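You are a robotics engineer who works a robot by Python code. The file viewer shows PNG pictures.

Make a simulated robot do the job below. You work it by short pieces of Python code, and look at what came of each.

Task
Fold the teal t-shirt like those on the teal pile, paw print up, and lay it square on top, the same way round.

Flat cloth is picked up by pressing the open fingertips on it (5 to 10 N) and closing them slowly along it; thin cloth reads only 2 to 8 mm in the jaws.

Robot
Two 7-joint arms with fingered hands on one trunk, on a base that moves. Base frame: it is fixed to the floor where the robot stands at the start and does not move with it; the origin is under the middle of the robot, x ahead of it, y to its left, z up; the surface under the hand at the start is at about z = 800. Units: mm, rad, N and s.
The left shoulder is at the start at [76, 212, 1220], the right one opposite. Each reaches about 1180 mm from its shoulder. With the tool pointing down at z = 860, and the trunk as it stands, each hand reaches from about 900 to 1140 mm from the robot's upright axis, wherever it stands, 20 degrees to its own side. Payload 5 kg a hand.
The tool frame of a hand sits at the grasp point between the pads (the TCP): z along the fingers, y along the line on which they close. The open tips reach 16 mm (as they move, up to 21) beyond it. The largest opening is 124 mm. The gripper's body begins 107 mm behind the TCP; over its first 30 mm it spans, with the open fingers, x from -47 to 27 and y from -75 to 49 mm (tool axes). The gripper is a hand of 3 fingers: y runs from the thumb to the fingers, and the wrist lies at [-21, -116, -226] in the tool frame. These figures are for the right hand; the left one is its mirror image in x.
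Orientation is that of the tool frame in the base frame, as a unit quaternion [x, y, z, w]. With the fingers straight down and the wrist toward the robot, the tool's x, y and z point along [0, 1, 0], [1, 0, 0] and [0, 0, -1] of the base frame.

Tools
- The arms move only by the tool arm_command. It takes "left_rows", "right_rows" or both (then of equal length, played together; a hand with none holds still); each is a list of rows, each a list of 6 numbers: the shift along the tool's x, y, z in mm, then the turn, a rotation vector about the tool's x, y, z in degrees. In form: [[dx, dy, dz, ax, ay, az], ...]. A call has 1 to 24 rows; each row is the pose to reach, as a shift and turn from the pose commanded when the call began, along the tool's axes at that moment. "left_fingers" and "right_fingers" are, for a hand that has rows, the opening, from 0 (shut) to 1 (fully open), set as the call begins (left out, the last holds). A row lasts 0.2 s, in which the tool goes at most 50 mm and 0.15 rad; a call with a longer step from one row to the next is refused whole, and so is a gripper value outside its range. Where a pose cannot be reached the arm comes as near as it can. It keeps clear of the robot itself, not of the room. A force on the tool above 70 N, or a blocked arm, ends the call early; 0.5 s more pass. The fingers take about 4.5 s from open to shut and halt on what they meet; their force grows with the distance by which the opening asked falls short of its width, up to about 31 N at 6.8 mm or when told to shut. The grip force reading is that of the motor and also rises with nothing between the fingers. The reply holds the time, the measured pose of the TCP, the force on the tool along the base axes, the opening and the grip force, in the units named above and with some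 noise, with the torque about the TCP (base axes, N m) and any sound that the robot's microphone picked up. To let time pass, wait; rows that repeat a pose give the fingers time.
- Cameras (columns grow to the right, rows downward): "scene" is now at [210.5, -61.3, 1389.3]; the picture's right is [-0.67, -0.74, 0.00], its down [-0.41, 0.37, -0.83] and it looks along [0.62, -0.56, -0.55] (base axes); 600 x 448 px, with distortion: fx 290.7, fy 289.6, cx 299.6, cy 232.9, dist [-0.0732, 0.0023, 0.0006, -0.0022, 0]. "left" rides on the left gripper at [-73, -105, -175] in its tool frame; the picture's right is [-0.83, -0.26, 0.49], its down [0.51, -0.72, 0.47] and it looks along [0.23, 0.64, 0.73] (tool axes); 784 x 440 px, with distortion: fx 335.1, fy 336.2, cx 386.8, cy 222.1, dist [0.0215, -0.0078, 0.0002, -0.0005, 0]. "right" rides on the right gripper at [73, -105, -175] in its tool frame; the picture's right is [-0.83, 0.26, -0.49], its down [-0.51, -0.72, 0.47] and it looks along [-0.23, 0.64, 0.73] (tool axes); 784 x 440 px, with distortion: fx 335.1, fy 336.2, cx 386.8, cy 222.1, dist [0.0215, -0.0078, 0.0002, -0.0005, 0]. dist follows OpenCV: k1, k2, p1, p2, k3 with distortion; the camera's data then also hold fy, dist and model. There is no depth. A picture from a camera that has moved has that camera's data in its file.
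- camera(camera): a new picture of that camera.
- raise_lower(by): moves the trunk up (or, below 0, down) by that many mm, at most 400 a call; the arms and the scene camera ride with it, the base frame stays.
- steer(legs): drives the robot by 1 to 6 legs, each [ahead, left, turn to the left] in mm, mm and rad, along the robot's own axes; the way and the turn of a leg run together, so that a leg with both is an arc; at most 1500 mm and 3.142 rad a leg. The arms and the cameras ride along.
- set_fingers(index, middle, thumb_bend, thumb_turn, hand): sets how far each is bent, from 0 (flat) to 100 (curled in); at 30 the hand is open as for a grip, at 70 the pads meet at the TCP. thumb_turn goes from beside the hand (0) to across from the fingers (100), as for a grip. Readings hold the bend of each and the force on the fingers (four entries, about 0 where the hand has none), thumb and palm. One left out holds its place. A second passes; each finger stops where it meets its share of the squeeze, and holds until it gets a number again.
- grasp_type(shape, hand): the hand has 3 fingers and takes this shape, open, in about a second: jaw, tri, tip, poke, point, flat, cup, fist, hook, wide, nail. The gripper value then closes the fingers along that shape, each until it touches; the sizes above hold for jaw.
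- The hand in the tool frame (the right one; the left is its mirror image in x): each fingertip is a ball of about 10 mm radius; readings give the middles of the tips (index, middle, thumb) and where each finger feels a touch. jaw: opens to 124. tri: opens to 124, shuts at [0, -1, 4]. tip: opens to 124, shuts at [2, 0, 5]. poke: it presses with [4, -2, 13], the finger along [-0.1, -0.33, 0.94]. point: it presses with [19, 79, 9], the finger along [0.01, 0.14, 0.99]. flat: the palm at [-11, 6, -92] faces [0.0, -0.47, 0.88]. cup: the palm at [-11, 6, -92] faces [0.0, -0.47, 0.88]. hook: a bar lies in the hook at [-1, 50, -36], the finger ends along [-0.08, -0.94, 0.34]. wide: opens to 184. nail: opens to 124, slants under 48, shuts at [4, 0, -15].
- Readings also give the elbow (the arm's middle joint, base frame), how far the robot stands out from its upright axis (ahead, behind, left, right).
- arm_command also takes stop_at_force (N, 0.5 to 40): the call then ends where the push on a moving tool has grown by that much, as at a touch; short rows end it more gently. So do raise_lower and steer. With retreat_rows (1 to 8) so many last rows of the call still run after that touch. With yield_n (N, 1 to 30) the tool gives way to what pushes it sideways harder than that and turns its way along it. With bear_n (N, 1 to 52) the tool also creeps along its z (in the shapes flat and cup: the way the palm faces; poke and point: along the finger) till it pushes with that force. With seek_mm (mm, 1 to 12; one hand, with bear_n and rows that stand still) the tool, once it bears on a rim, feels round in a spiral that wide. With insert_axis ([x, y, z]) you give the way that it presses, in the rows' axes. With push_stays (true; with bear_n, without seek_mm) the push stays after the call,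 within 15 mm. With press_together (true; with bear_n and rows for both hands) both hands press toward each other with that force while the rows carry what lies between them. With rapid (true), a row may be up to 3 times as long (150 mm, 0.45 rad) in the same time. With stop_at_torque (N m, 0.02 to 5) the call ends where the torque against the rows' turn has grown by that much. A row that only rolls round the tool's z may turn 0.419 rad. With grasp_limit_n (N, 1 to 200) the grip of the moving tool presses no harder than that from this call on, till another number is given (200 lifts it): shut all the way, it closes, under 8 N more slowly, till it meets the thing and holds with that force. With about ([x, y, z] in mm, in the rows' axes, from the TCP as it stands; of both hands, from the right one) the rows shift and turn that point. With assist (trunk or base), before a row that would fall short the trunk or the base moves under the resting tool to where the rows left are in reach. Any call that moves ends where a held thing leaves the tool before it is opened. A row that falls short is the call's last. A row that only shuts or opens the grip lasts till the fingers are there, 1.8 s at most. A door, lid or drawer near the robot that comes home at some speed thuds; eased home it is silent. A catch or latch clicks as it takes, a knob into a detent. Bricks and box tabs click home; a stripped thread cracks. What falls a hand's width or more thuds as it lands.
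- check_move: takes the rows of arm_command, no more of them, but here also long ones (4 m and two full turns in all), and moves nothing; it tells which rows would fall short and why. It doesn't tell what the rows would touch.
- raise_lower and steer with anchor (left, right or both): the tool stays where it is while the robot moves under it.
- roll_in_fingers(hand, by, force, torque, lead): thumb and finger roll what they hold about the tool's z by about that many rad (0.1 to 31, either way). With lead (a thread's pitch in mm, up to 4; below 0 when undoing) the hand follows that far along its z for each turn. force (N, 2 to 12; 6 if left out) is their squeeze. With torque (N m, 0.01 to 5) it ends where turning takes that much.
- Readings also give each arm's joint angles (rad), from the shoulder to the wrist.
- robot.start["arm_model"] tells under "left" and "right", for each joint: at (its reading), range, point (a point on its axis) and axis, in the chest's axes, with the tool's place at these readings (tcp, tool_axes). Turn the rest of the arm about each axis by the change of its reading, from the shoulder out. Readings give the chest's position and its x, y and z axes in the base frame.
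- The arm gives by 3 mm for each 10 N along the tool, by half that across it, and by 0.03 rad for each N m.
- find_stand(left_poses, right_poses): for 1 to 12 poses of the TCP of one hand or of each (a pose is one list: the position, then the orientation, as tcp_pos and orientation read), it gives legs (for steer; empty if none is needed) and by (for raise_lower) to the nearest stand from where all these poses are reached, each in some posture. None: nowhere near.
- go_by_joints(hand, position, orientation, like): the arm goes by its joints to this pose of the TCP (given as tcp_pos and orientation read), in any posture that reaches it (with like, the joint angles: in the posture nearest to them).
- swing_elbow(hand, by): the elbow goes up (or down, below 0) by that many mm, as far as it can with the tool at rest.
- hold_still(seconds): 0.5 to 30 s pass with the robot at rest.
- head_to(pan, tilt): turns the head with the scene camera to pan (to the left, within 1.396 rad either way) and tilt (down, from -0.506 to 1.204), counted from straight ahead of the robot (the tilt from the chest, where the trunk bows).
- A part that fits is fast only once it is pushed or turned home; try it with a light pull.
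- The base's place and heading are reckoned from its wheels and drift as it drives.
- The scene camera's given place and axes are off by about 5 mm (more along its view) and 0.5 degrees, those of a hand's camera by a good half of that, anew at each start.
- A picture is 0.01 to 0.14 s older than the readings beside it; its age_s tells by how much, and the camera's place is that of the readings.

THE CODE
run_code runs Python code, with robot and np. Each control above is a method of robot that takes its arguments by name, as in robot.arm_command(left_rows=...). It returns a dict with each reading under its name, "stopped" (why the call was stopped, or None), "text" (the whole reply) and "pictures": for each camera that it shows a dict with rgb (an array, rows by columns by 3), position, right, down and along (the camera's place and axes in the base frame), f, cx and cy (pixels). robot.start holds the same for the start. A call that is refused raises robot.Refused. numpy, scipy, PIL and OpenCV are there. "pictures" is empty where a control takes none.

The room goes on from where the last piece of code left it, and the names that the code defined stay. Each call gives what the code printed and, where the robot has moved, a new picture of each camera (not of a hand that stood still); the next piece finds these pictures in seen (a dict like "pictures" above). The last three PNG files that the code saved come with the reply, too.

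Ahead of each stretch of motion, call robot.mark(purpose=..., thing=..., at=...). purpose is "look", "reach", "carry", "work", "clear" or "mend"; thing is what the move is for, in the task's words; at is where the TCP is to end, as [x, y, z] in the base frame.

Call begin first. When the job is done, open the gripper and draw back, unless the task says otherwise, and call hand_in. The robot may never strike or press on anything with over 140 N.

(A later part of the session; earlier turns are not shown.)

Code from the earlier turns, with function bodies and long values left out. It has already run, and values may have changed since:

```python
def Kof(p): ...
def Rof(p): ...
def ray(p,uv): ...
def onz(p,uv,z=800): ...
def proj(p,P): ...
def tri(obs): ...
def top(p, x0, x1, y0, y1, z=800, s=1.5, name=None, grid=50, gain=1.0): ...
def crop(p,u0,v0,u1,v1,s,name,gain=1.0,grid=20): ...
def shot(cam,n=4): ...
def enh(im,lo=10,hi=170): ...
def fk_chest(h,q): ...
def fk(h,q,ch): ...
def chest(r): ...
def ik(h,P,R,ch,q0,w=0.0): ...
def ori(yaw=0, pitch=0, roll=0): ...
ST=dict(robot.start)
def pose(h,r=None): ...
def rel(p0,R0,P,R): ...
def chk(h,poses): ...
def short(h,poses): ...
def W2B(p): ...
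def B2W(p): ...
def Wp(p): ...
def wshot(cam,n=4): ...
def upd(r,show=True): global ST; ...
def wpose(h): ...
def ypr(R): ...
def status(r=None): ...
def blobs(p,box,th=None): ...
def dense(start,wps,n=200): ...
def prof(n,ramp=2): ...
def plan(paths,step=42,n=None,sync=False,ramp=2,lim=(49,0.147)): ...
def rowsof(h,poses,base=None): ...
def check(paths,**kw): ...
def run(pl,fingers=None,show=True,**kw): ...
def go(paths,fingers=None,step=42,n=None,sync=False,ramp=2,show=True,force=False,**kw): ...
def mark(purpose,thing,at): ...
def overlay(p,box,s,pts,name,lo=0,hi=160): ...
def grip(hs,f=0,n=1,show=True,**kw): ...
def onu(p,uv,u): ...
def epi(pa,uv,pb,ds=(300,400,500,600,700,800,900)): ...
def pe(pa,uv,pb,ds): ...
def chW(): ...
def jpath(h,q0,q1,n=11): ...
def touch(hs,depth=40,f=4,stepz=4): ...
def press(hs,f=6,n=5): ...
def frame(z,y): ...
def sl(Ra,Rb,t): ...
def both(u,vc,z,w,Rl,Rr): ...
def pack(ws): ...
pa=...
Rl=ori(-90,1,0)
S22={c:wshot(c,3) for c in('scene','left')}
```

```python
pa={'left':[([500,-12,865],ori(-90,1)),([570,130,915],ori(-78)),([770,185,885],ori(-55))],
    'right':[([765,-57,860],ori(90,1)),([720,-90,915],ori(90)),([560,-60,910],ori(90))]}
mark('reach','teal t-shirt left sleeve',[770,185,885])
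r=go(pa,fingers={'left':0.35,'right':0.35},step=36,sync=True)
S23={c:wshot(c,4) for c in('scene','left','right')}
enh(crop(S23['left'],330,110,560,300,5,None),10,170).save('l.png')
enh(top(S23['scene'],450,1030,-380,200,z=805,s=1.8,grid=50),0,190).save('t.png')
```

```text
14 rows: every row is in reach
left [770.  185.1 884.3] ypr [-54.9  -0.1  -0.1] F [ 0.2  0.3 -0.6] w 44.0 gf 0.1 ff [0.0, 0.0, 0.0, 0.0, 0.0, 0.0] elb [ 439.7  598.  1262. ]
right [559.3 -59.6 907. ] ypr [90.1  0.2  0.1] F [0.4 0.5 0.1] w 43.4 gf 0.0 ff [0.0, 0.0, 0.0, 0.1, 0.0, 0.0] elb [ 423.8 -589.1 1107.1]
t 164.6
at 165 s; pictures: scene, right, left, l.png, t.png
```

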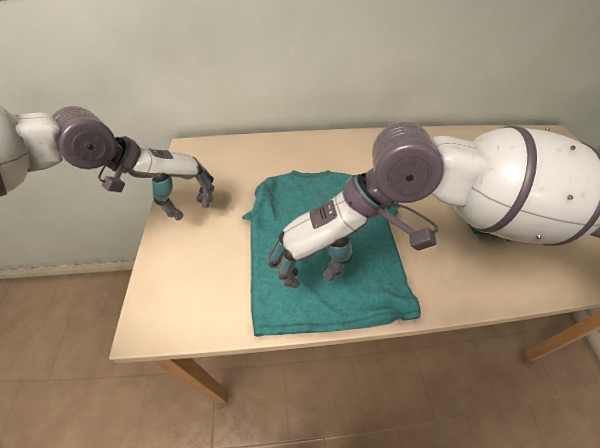

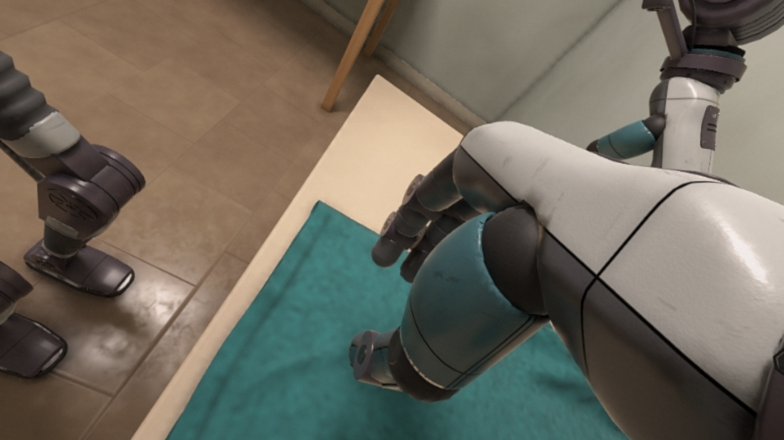

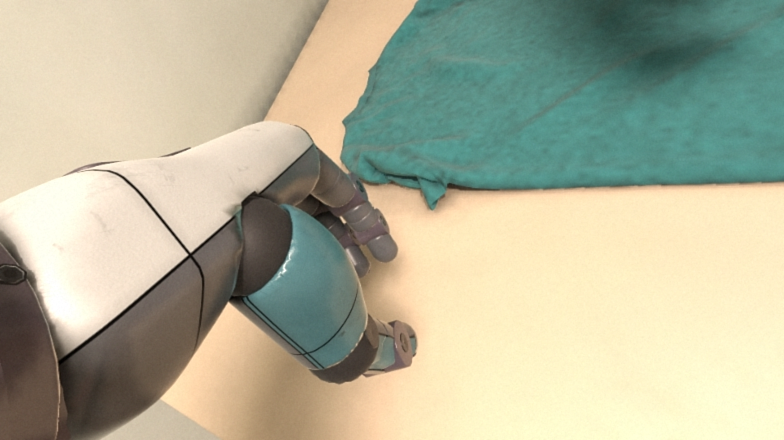

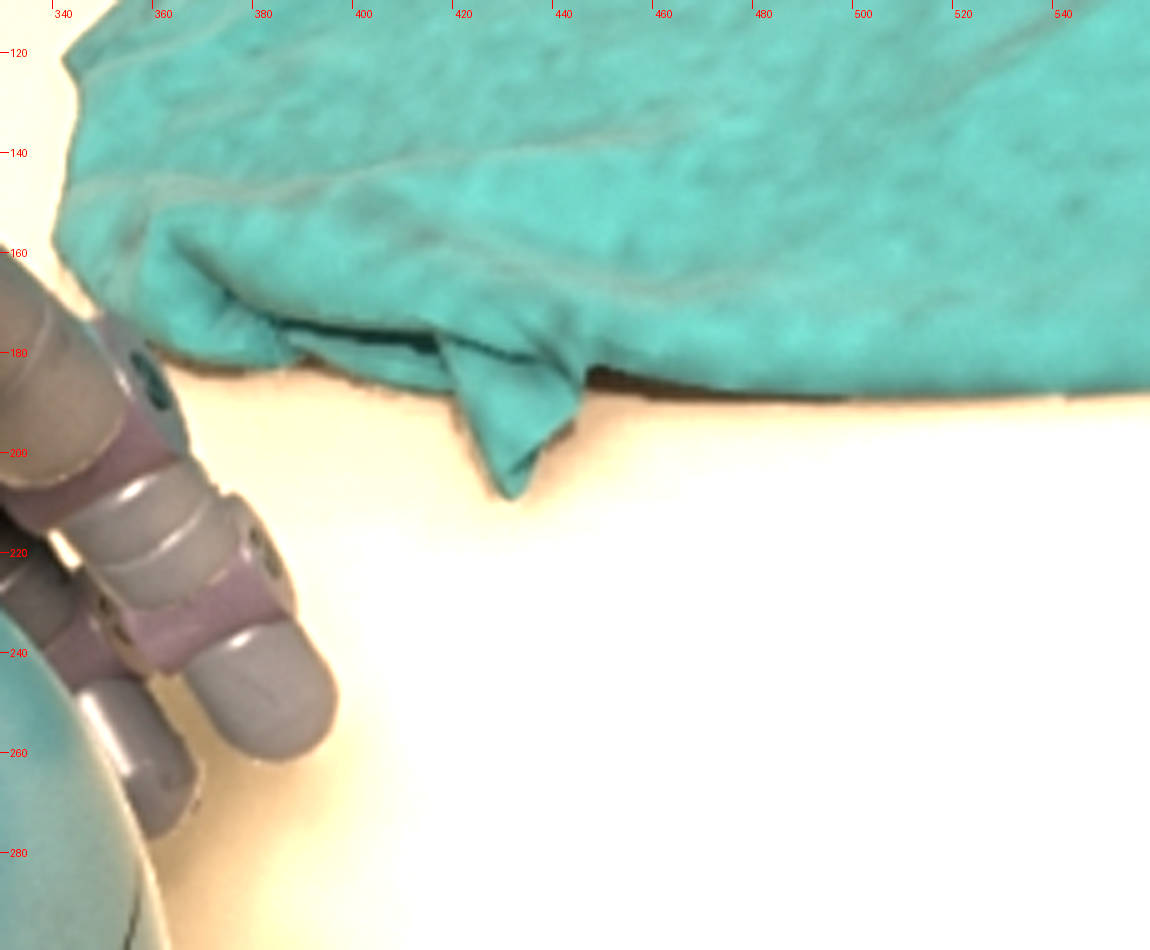

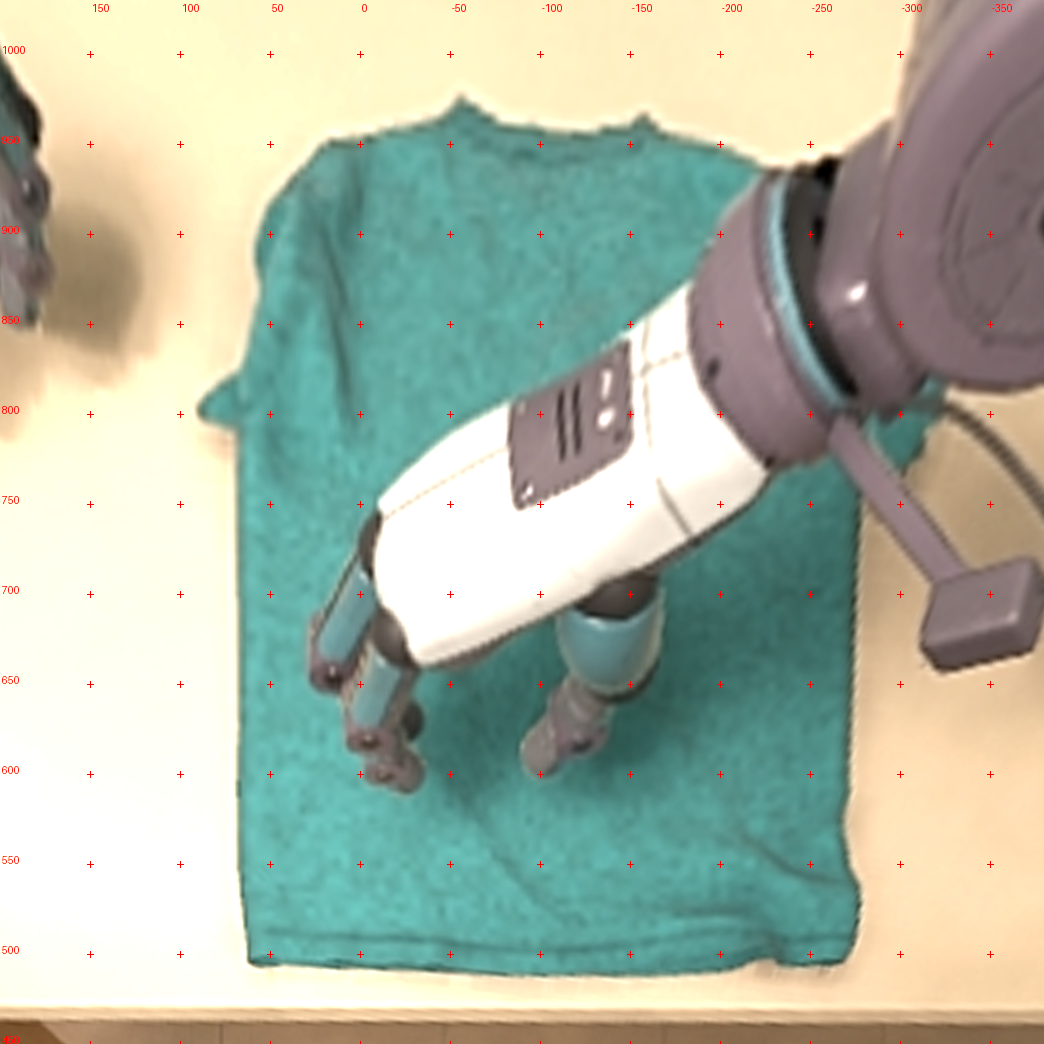

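```python
sc,lc=S23['scene'],S23['left']
print('tip',tri([(sc,(243,217)),(lc,(432,209))]),onz(lc,(432,209),803))
print('far base',tri([(sc,(252,210.5)),(lc,(418,177))]))
print('pit',tri([(sc,(251.5,221)),(lc,(447,183))]))
print('collar',tri([(sc,(293.5,170)),(lc,(342,121))]))
enh(top(lc,740,980,-60,130,z=812,s=4.5,grid=20),10,170).save('l.png')
```

```text
tip (array([788.9,  85.7, 818. ]), [1.599800183957593, 1.5998001839576532]) [795.7  78.  803. ]
far base (array([800. ,  60.9, 831.9]), [1.7272232136517847, 1.727223213651952])
pit (array([774.1,  63.3, 822.1]), [1.7651471785461184, 1.7651471785461899])
collar (array([957.9, -56.3, 817.3]), [1.3366867321641767, 1.3366867321640634])
at 165 s; pictures: l.png
```

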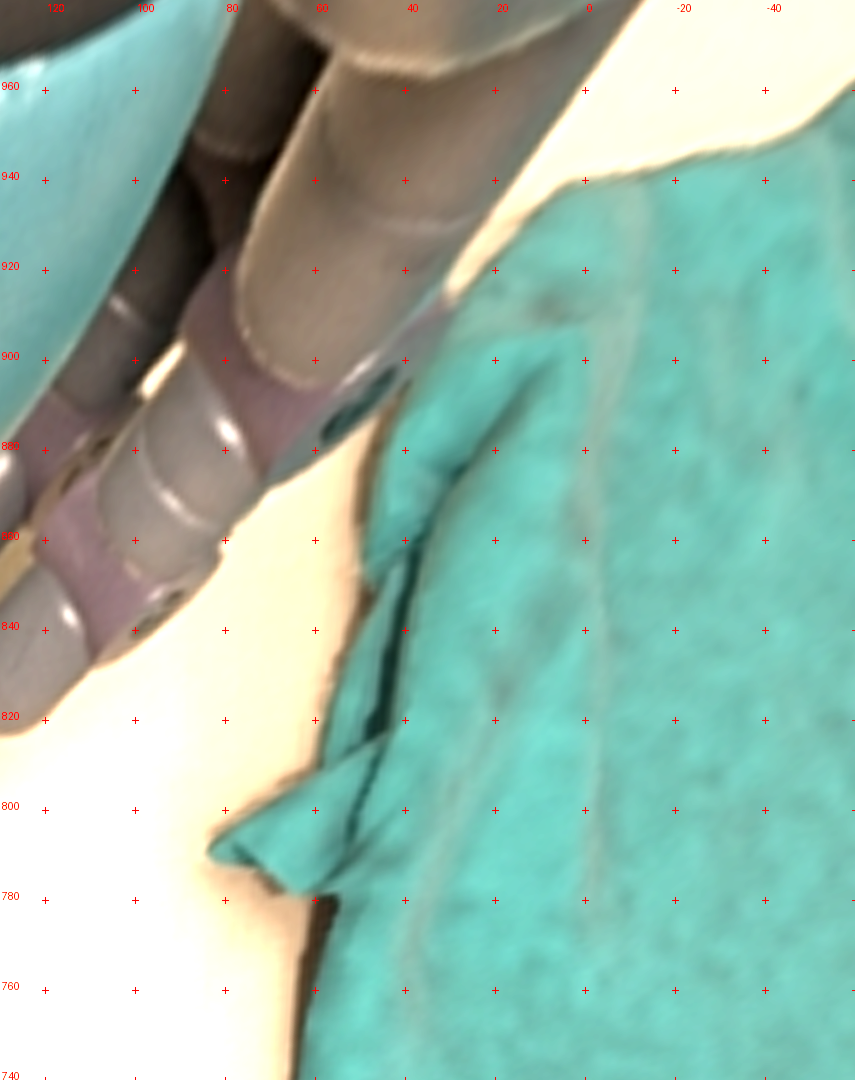

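```python
Rg=ori(0); G=np.array([791,72,823.])
mark('reach','teal t-shirt left sleeve',G)
r=go({'left':[([790,85,865],ori(-5)),(G,Rg)]},fingers={'left':0.33},step=28,sync=True)
p=wshot('left',2); enh(crop(p,300,180,540,420,4,None),0,170).save('l0.png')
r=grip(['left'],0)
print(ST['left_fingertips'])
p=wshot('left',2); enh(crop(p,300,180,540,420,4,None),0,170).save('l1.png')
```

```text
14 rows: every row is in reach
left [791.   72.  823.6] ypr [ 0.   0.3 -0.3] F [ 0.3  0.1 -0.5] w 38.8 gf 0.0 ff [0.0, 0.0, 0.1, 0.0, 0.0, 0.0] elb [ 547.   489.9 1204.1]
right [559.5 -59.7 907. ] ypr [90.1  0.2  0.2] F [-0.1  0.4  0.2] w 43.4 gf 0.0 ff [0.0, 0.1, 0.1, 0.0, 0.0, 0.1] elb [ 423.9 -589.4 1109.2]
t 167.9
left [791.2  72.1 823.3] ypr [ 0.   0.3 -0.3] F [ 0.5  0.3 -0.7] w 0.0 gf 31.4 ff [0.1, 0.0, 0.1, 0.0, 0.1, 0.1] elb [ 546.8  489.7 1203. ]
right [559.6 -59.7 906.9] ypr [90.1  0.2  0.2] F [-0.1  0.4  0.1] w 43.4 gf 0.0 ff [0.0, 0.0, 0.0, 0.0, 0.0, 0.0] elb [ 423.9 -589.4 1109.2]
t 170.1
[[-8.5, 7.6, 5.9], [16.6, -1.9, 2.7], [0.5, -9.4, 3.4]]
at 172 s; pictures: scene, left, l0.png, l1.png
```

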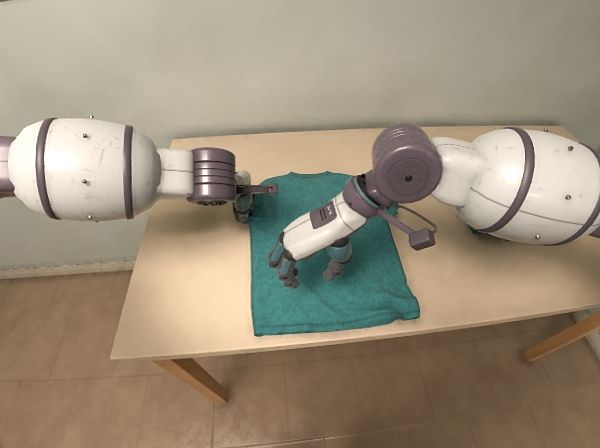

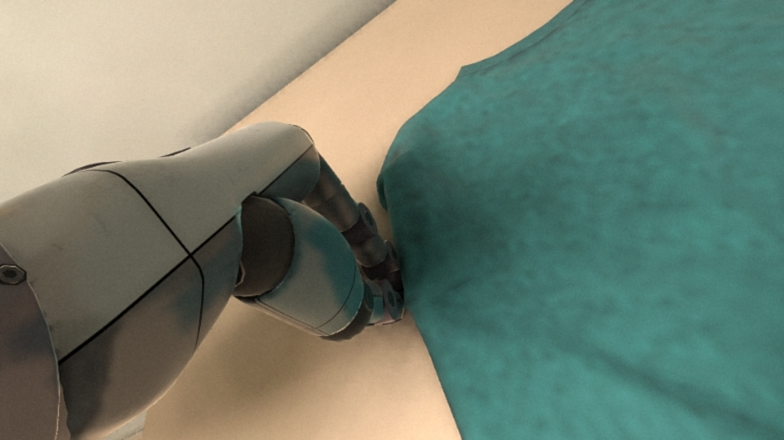

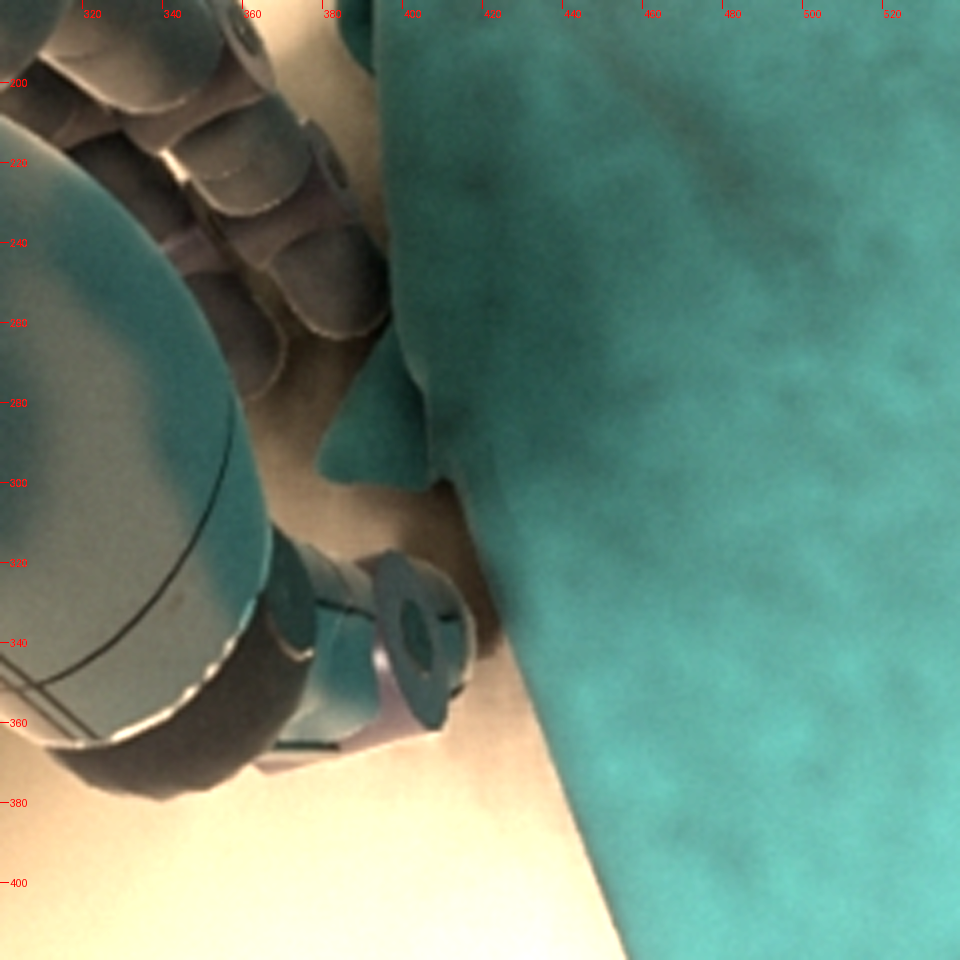

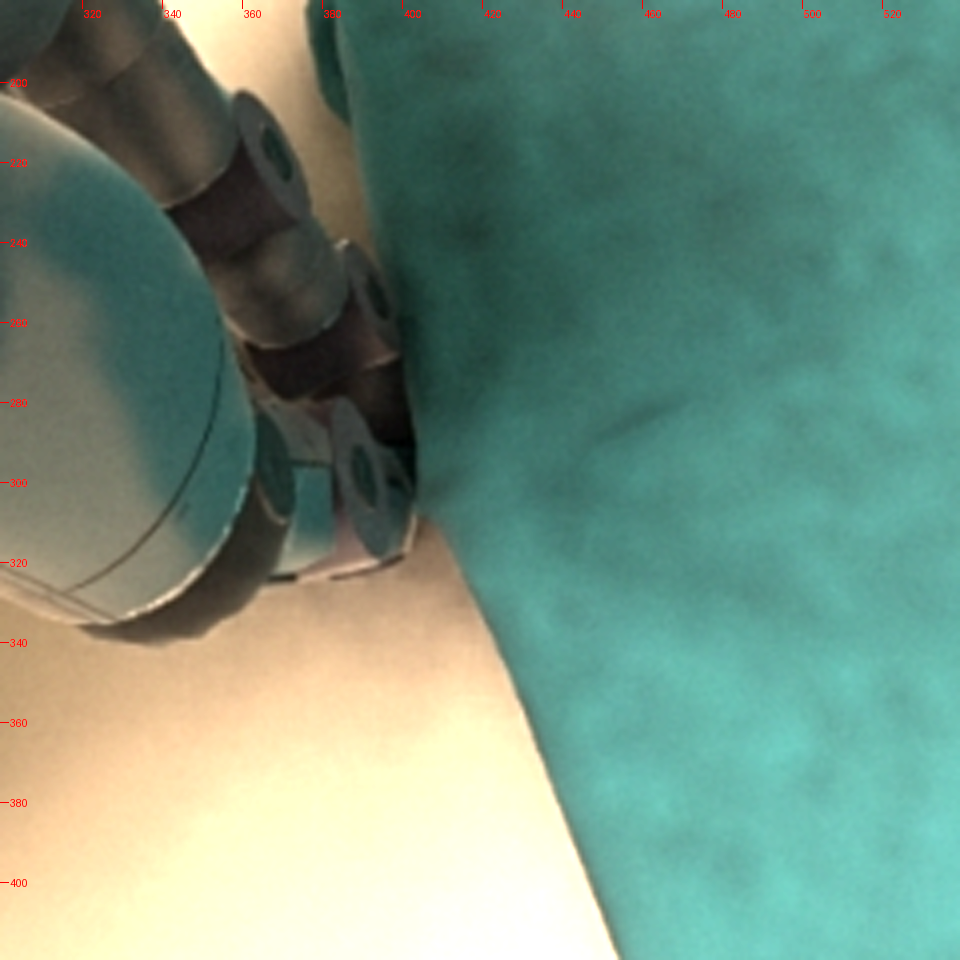

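```python
mark('work','teal t-shirt left sleeve',[780,85,925])
r=go({'left':[([788,80,870],ori(-8)),([780,85,925],ori(-20))]},step=16)
print(ST['left_fingertips'])
S24={c:wshot(c,3) for c in('scene','left','right')}
enh(crop(S24['scene'],200,130,360,260,7,None),10,170).save('s.png')
```

```text
10 rows: every row is in reach
left [780.6  84.6 925.2] ypr [-19.8  -0.1   0.2] F [-0.1  0.2 -0.9] w 0.0 gf 30.6 ff [0.0, 0.0, 0.0, 0.0, 0.1, 0.0] elb [ 508.4  534.  1270.3]
right [559.6 -59.7 906.8] ypr [90.1  0.2  0.2] F [-0.2  0.4  0.4] w 43.4 gf 0.1 ff [0.0, 0.0, 0.1, 0.0, 0.1, 0.0] elb [ 422.9 -589.6 1109.9]
t 174.0
[[-8.4, 6.3, 5.8], [16.6, -1.9, 2.7], [2.5, -8.2, 3.7]]
at 174 s; pictures: scene, left, s.png
```

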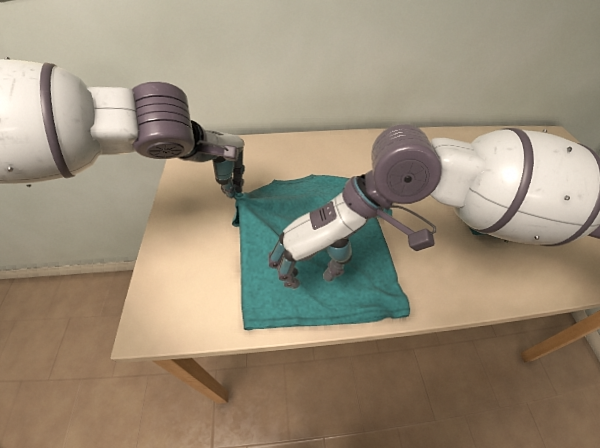

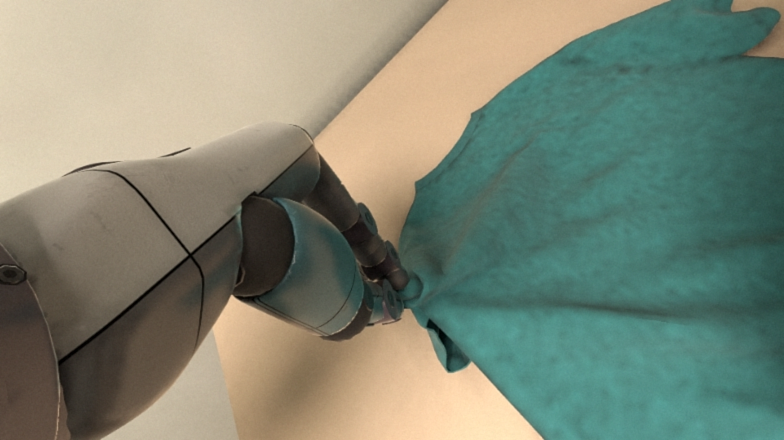

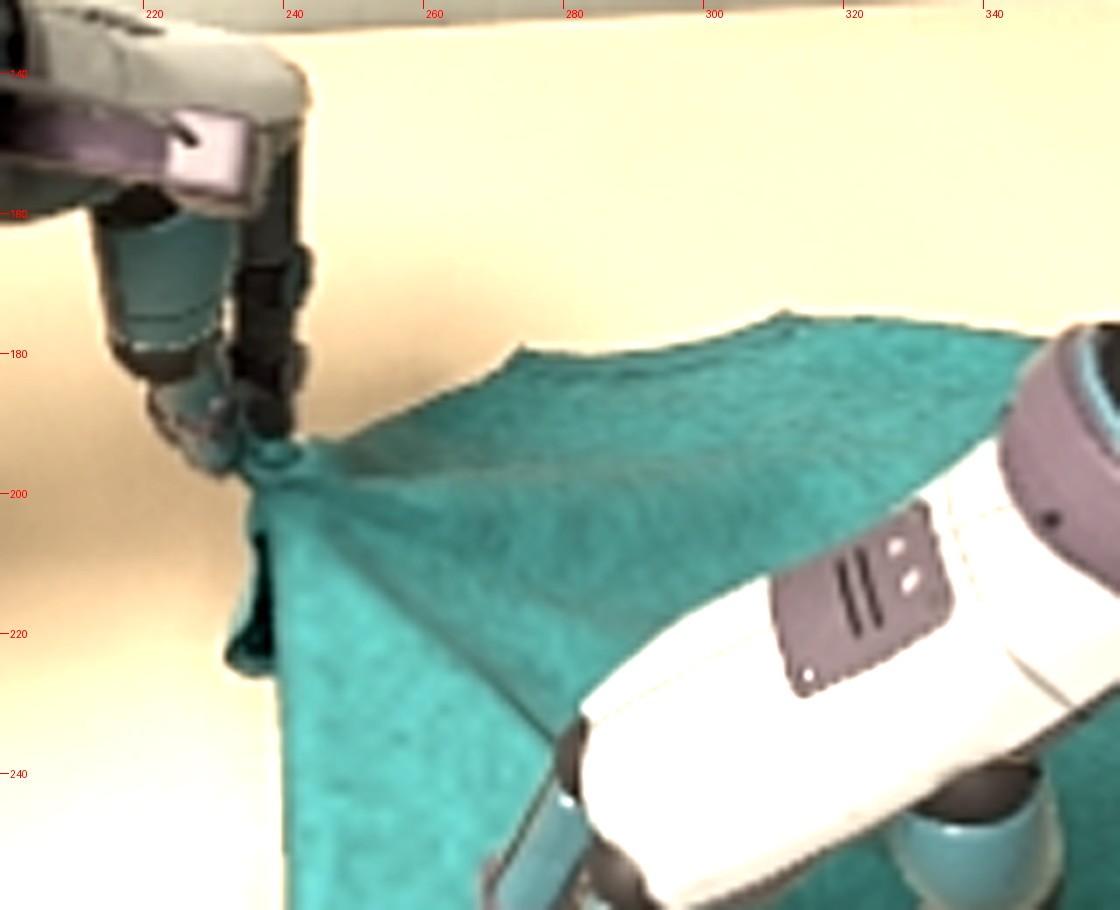

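```python
sc,lc,rc=S24['scene'],S24['left'],S24['right']
print('top corner',tri([(sc,(236,226)),(lc,(452,372))]))
for uv in [(244.5,329.5),(409,315),(274,179.5),(312,174.5)]: print(uv,onz(sc,uv,804))
for uv in [(415,182),(471,114)]: print('L',uv,onz(lc,uv,808))
enh(top(sc,450,1030,-380,200,z=805,s=1.8,grid=50),0,190).save('t.png')
enh(top(rc,460,640,-60,140,z=805,s=4,grid=20),0,190).save('r.png')
enh(top(lc,650,1000,-330,150,z=805,s=2.2,grid=50),0,190).save('l.png')
```

```text
top corner (array([744.6,  97.8, 842.5]), [0.0879597515943891, 0.08795975159438381])
(244.5, 329.5) [508.6  81.1 804. ]
(409, 315) [ 502.6 -251.6  804. ]
(274, 179.5) [943.4   1.9 804. ]
(312, 174.5) [ 954.1 -110.3  804. ]
L (415, 182) [939.6  -6.4 808. ]
L (471, 114) [ 950.3 -114.7  808. ]
at 174 s; pictures: t.png, r.png, l.png
```

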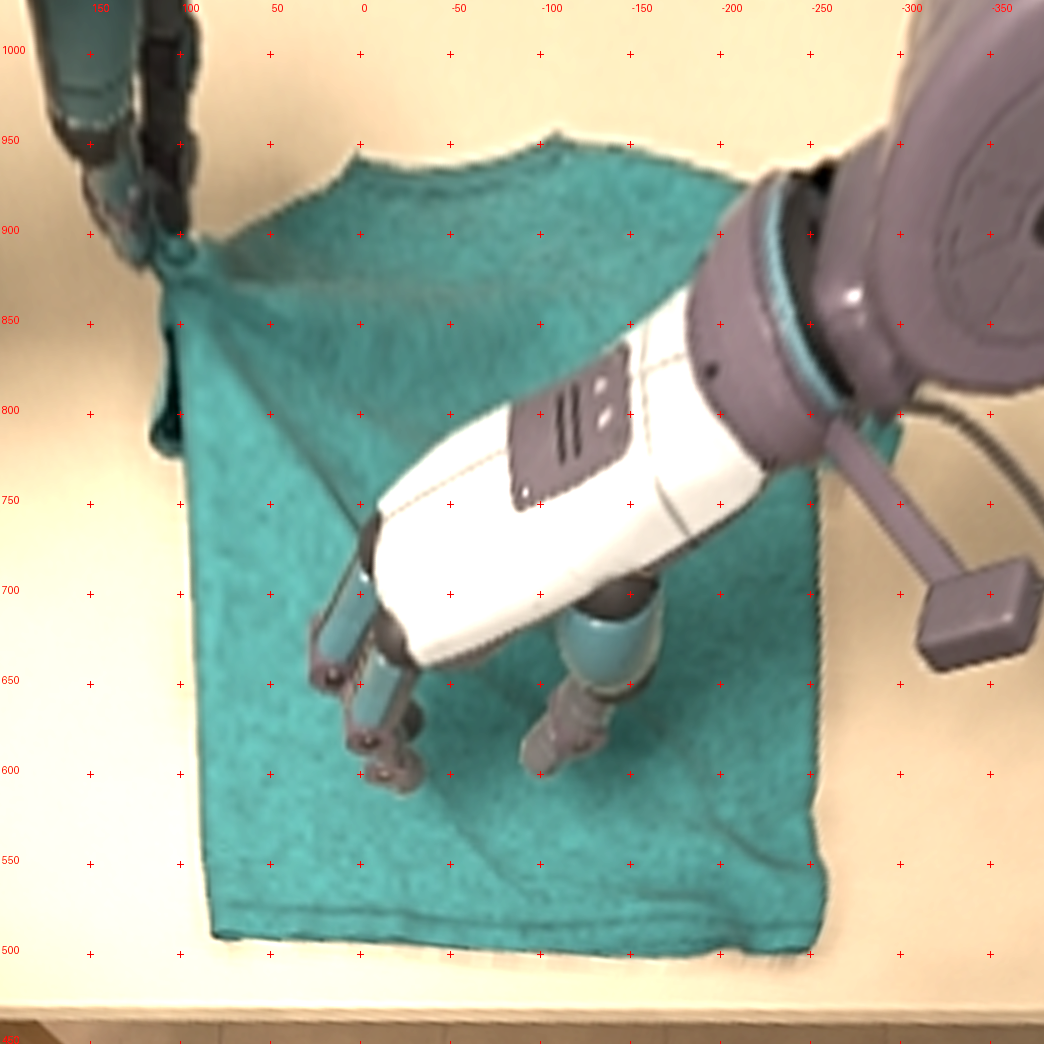

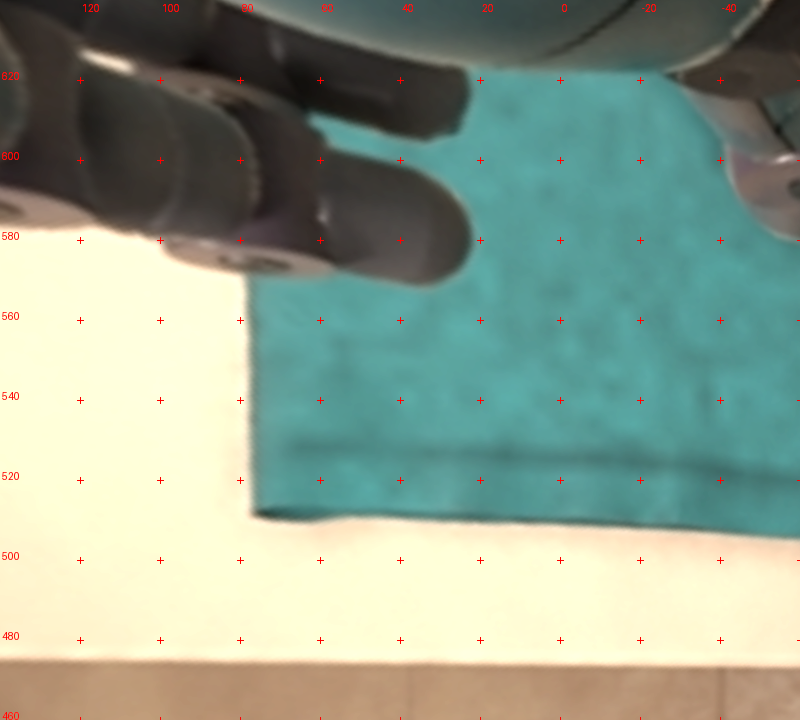

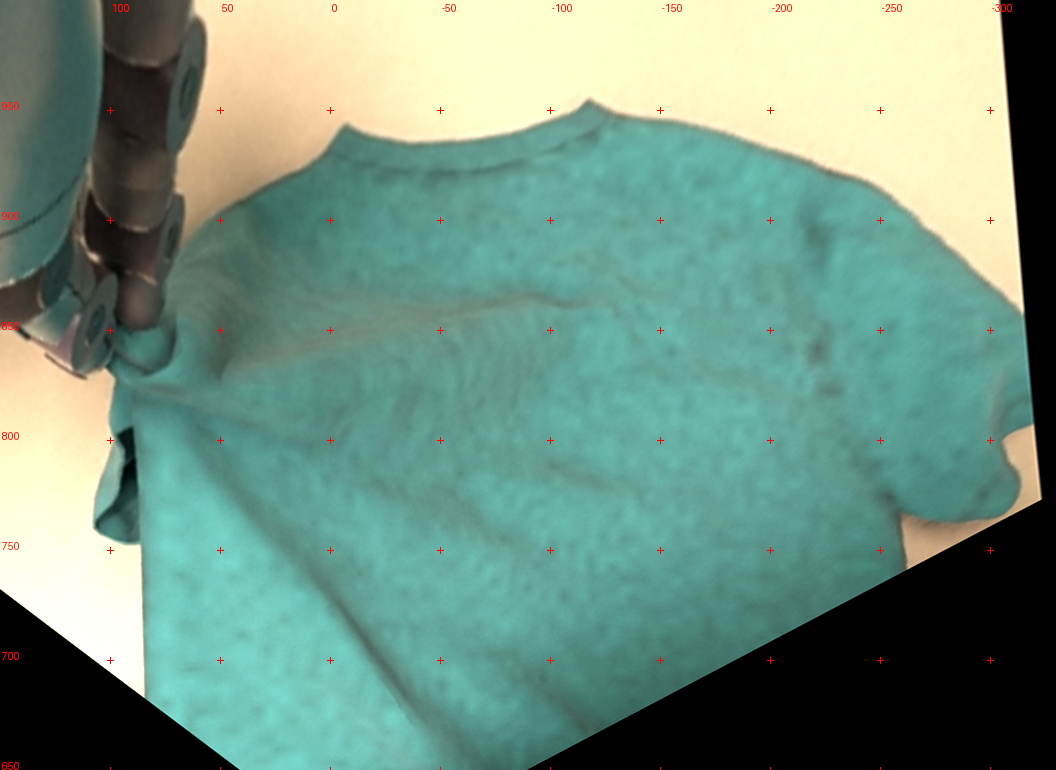

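```python
mark('work','teal t-shirt left sleeve',[800,35,845])
r=go({'left':[([795,88,888],ori(-45)),([800,65,862],ori(-55)),([802,35,845],ori(-60))]},step=14)
S25={c:wshot(c,3) for c in('scene','left')}
enh(crop(S25['scene'],200,130,360,260,7,None),10,170).save('s.png')
```

```text
19 rows: every row is in reach
left [801.1  35.  845.1] ypr [-59.8  -0.2  -0.2] F [-0.   0.2 -0.3] w 0.0 gf 30.5 ff [0.0, 0.0, 0.0, 0.1, 0.0, 0.1] elb [ 545.6  491.7 1243. ]
right [559.5 -59.8 907.1] ypr [90.1  0.2  0.2] F [0.2 0.6 0.1] w 43.4 gf 0.1 ff [0.0, 0.1, 0.1, 0.0, 0.0, 0.0] elb [ 424.  -589.2 1108.9]
t 178.5
at 180 s; pictures: scene, left, s.png
```

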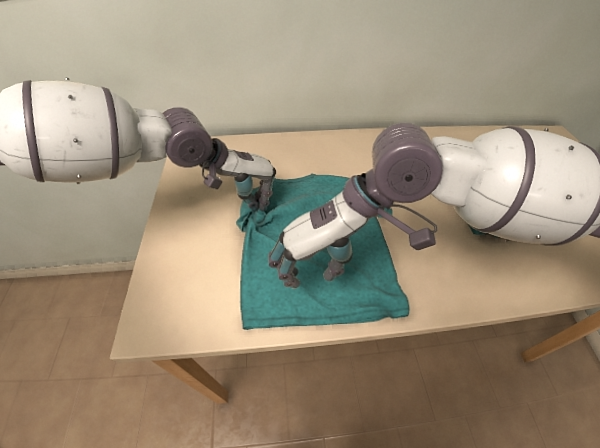

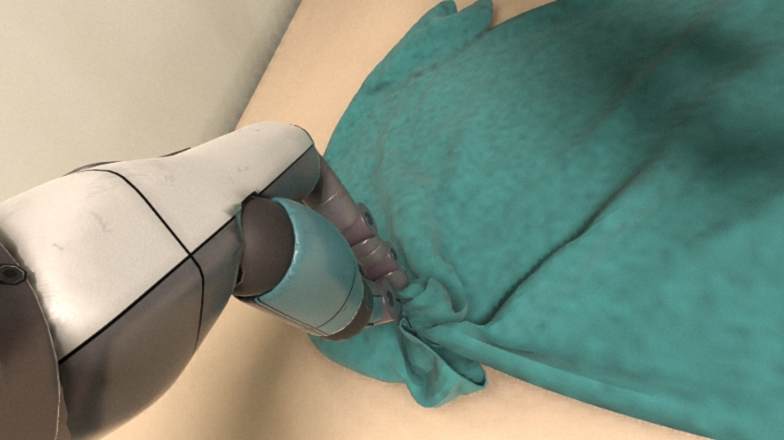

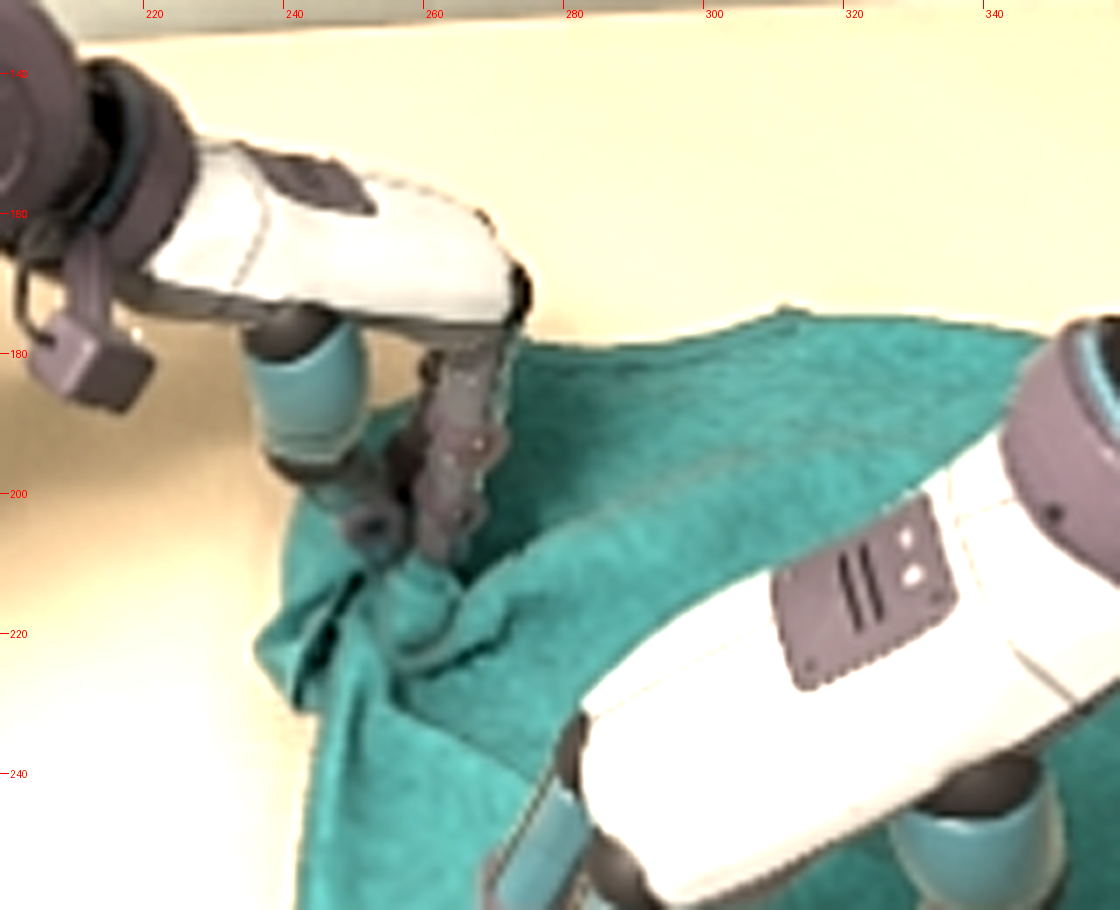

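```python
mark('reach','teal t-shirt left sleeve',[830,150,900])
r=grip(['left'],0.25,show=False)
r=go({'left':[([808,42,885],ori(-60)),([835,160,900],ori(-65))]},fingers={'left':0.35},step=24)
S26={c:wshot(c,4) for c in('scene','left')}
enh(crop(S26['scene'],200,150,340,260,8,None),10,170).save('s.png')
enh(crop(S26['left'],320,100,580,330,4,None),10,170).save('l.png')
```

```text
9 rows: every row is in reach
left [835.5 159.8 900.3] ypr [-65.4   0.3   0.2] F [ 0.3 -0.1 -0.7] w 41.2 gf 0.1 ff [0.0, 0.0, 0.0, 0.0, 0.1, 0.0] elb [ 486.6  560.4 1237.9]
right [559.5 -59.8 907.1] ypr [90.1  0.2  0.2] F [0.4 0.5 0.1] w 43.4 gf 0.0 ff [0.0, 0.1, 0.1, 0.0, 0.0, 0.0] elb [ 422.9 -589.4 1110. ]
t 183.9
at 184 s; pictures: scene, left, s.png, l.png
```

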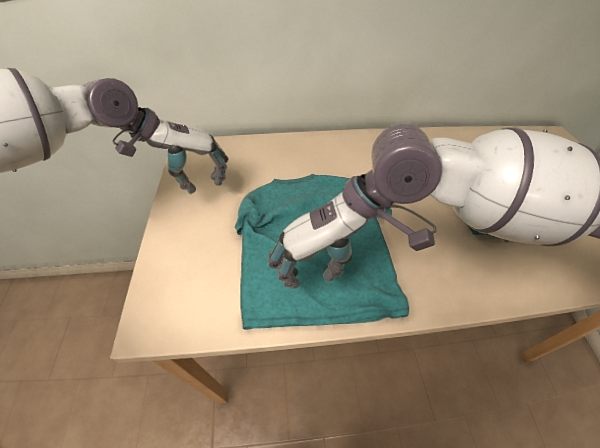

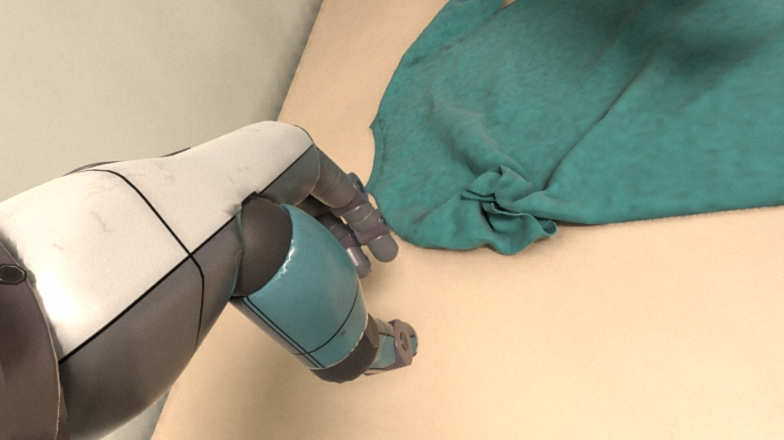

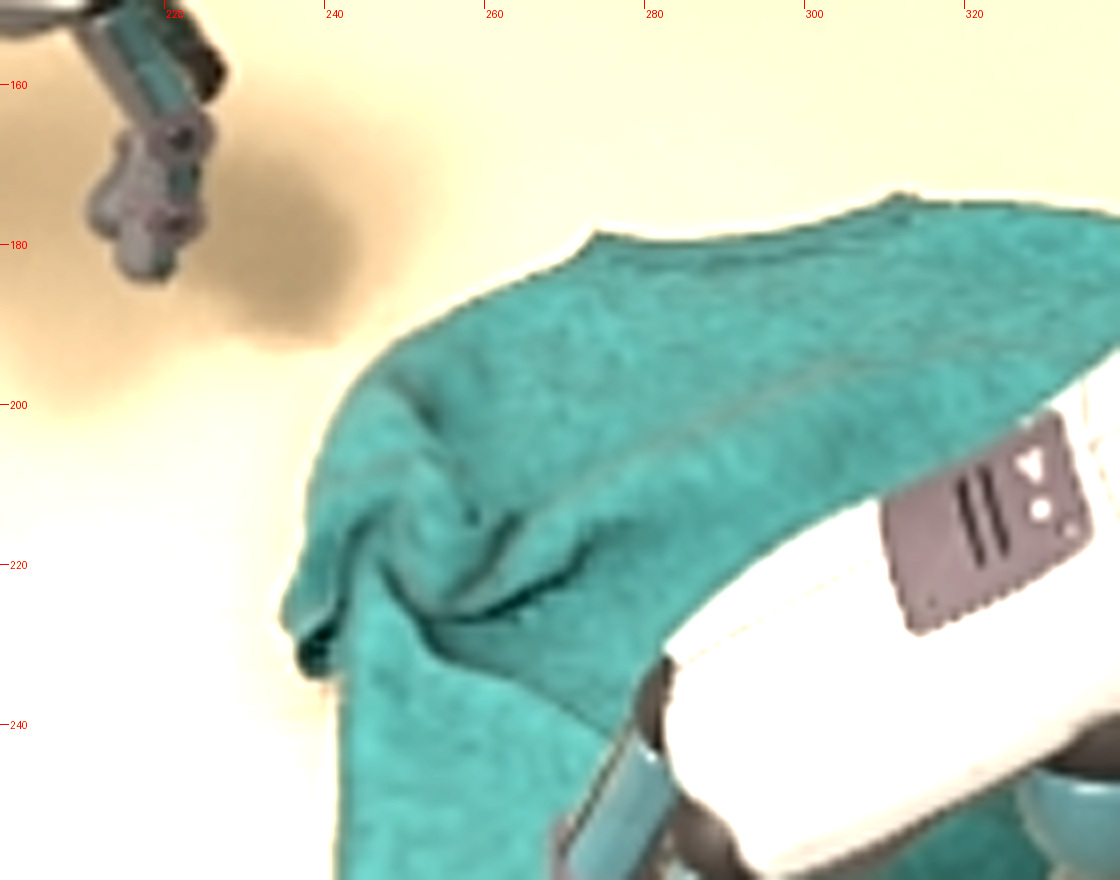

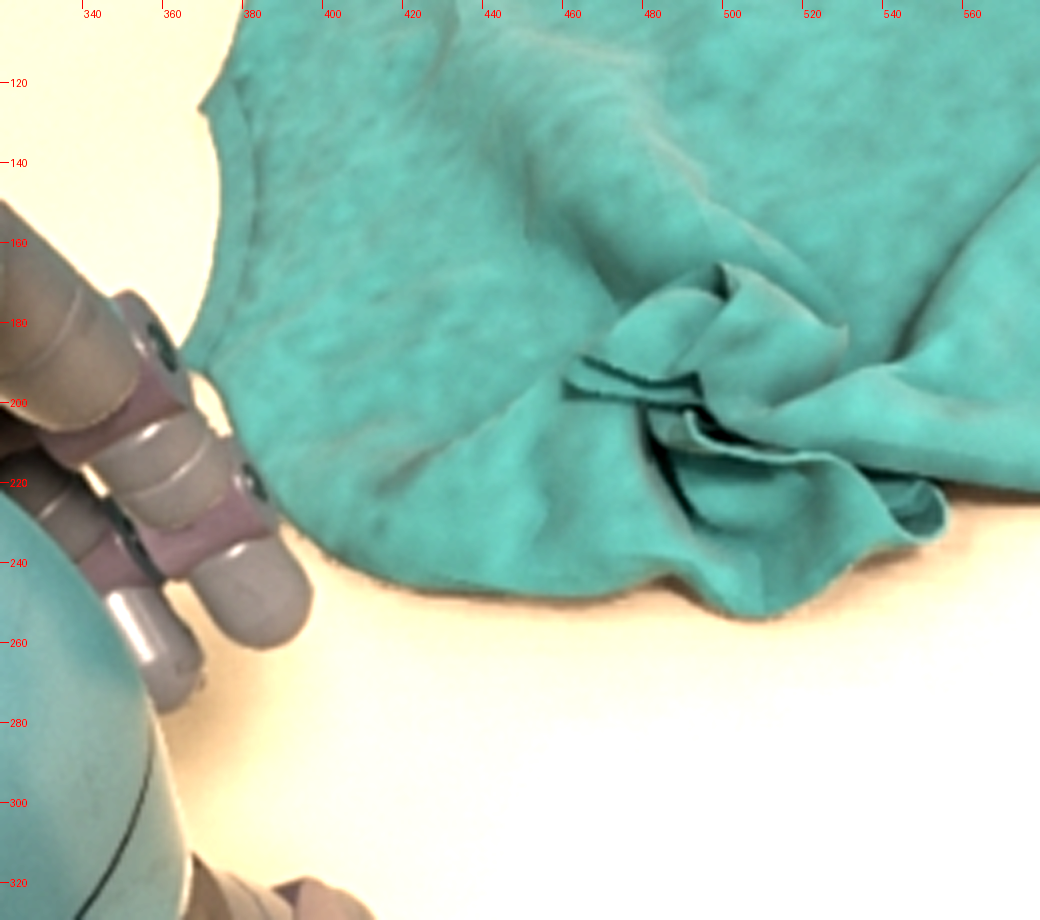

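```python
sc,lc=S26['scene'],S26['left']
print('loop',tri([(sc,(238.5,233)),(lc,(553,231))]))
print('outer',tri([(sc,(234.8,226)),(lc,(510,253))]))
for uv in [(553,231),(510,253),(525,214),(492,203),(486,243),(440,248)]: print(uv,onz(lc,uv,805),onz(lc,uv,825))
enh(top(lc,700,960,-60,170,z=815,s=4,grid=20),10,170).save('l.png')
```

```text
loop (array([738.7,  94.4, 824. ]), [0.9056600669806362, 0.9056600669804942])
outer (array([771.3, 105.1, 814.4]), [2.4425171092483215, 2.442517109248419])
(553, 231) [740.4  83.6 805. ] [739.2  94.1 825. ]
(510, 253) [774.9  98.6 805. ] [771.1 108.  825. ]
(525, 214) [760.   63.5 805. ] [757.3  75.6 825. ]
(492, 203) [787.4  45.9 805. ] [782.6  59.2 825. ]
(486, 243) [794.4  86.4 805. ] [789.2  96.7 825. ]
(440, 248) [837.9  85.2 805. ] [829.4  95.6 825. ]
at 184 s; pictures: l.png
```

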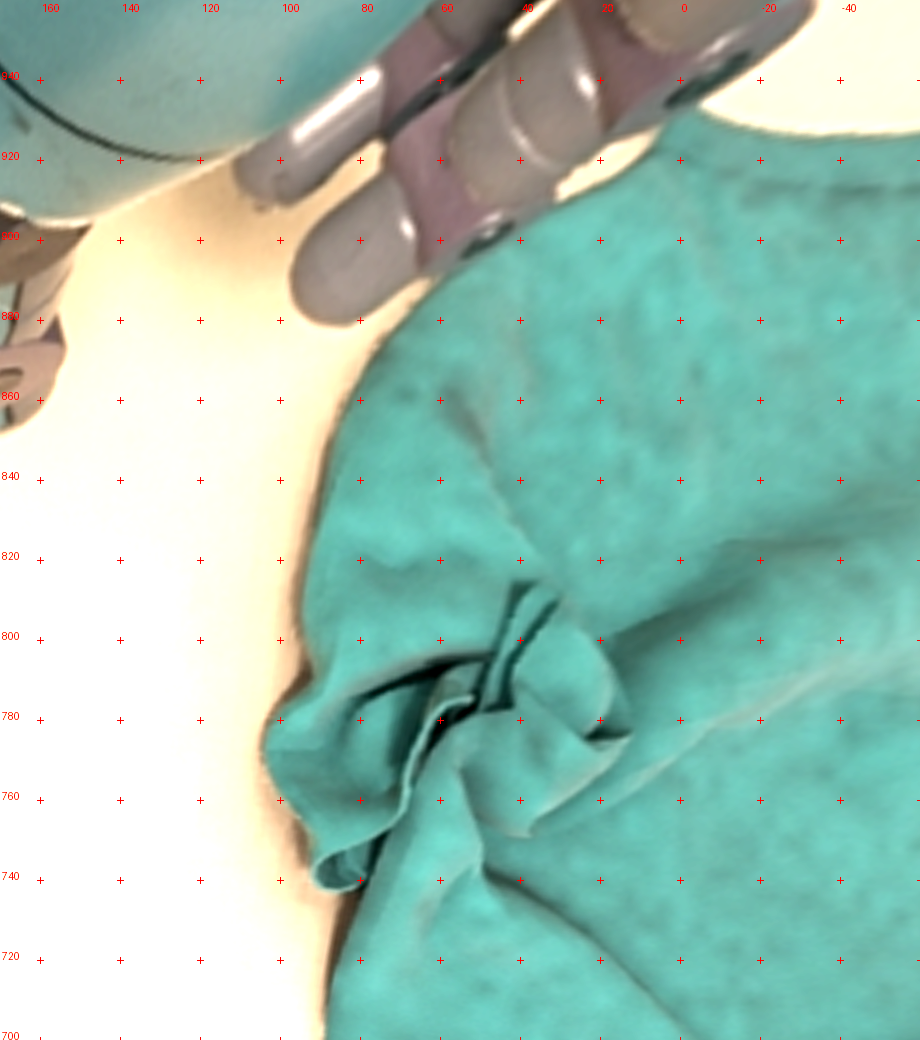

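```python
Rg=ori(-15); G=np.array([762,94,822.])
mark('reach','teal t-shirt left sleeve',G)
pa={'left':[([770,102,868],ori(-22)),(G,Rg)],'right':[([570,-50,865],ori(90,1)),([572,-45,826],ori(90,1))]}
r=go(pa,fingers={'left':0.38,'right':0.8},step=26,sync=True)
r=upd(robot.arm_command(right_rows=[[0]*6]*7,bear_n=6,push_stays=True))
p=wshot('left',2); enh(crop(p,300,180,540,420,4,None),0,170).save('l0.png')
r=grip(['left'],0)
print(ST['left_fingertips'])
p=wshot('left',2); enh(crop(p,300,180,540,420,4,None),0,170).save('l1.png')
```

```text
14 rows: every row is in reach
left [762.9  93.7 821.9] ypr [-15.1  -0.1  -0.2] F [ 1.1 -0.2  1.2] w 47.1 gf 0.1 ff [0.0, 0.0, 0.0, 0.1, 0.0, 0.0] elb [ 512.3  533.5 1206. ]
right [572.  -44.8 826.2] ypr [89.8  1.  -0.2] F [-0.2  0.4  0.4] w 99.8 gf 0.2 ff [0.0, 0.0, 0.0, 0.0, 0.1, 0.0] elb [ 423.8 -574.2 1066.8]
t 187.9
left [762.4  94.  822.3] ypr [-15.1   0.   -0.2] F [0.6 0.7 2.4] w 46.2 gf 0.1 ff [0.0, 0.0, 0.1, 0.0, 0.0, 0.0] elb [ 512.3  533.5 1206. ]
right [572.2 -44.3 816.8] ypr [89.8  0.8 -0.3] F [-0.6 -0.1  6.5] w 97.7 gf 0.0 ff [0.0, 0.0, 0.1, 0.0, 0.0, 0.1] elb [ 423.8 -572.1 1063.1]
t 189.9
left [761.9  94.2 822.2] ypr [-15.1  -0.1  -0.2] F [ 0.9 -0.8  2.4] w 0.0 gf 31.5 ff [0.1, 0.0, 0.0, 0.0, 0.0, 0.1] elb [ 512.3  533.5 1206. ]
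right [572.2 -44.3 817.8] ypr [89.6  0.6 -0.2] F [-0.7  1.2  6.1] w 93.9 gf 0.7 ff [0.0, 0.0, 0.1, 0.0, 0.1, 0.0] elb [ 424.8 -572.1 1063. ]
t 192.9
[[-10.4, 4.3, 6.8], [15.1, -1.1, 2.8], [1.7, -7.9, 4.8]]
at 194 s; pictures: scene, right, left, l0.png, l1.png
```

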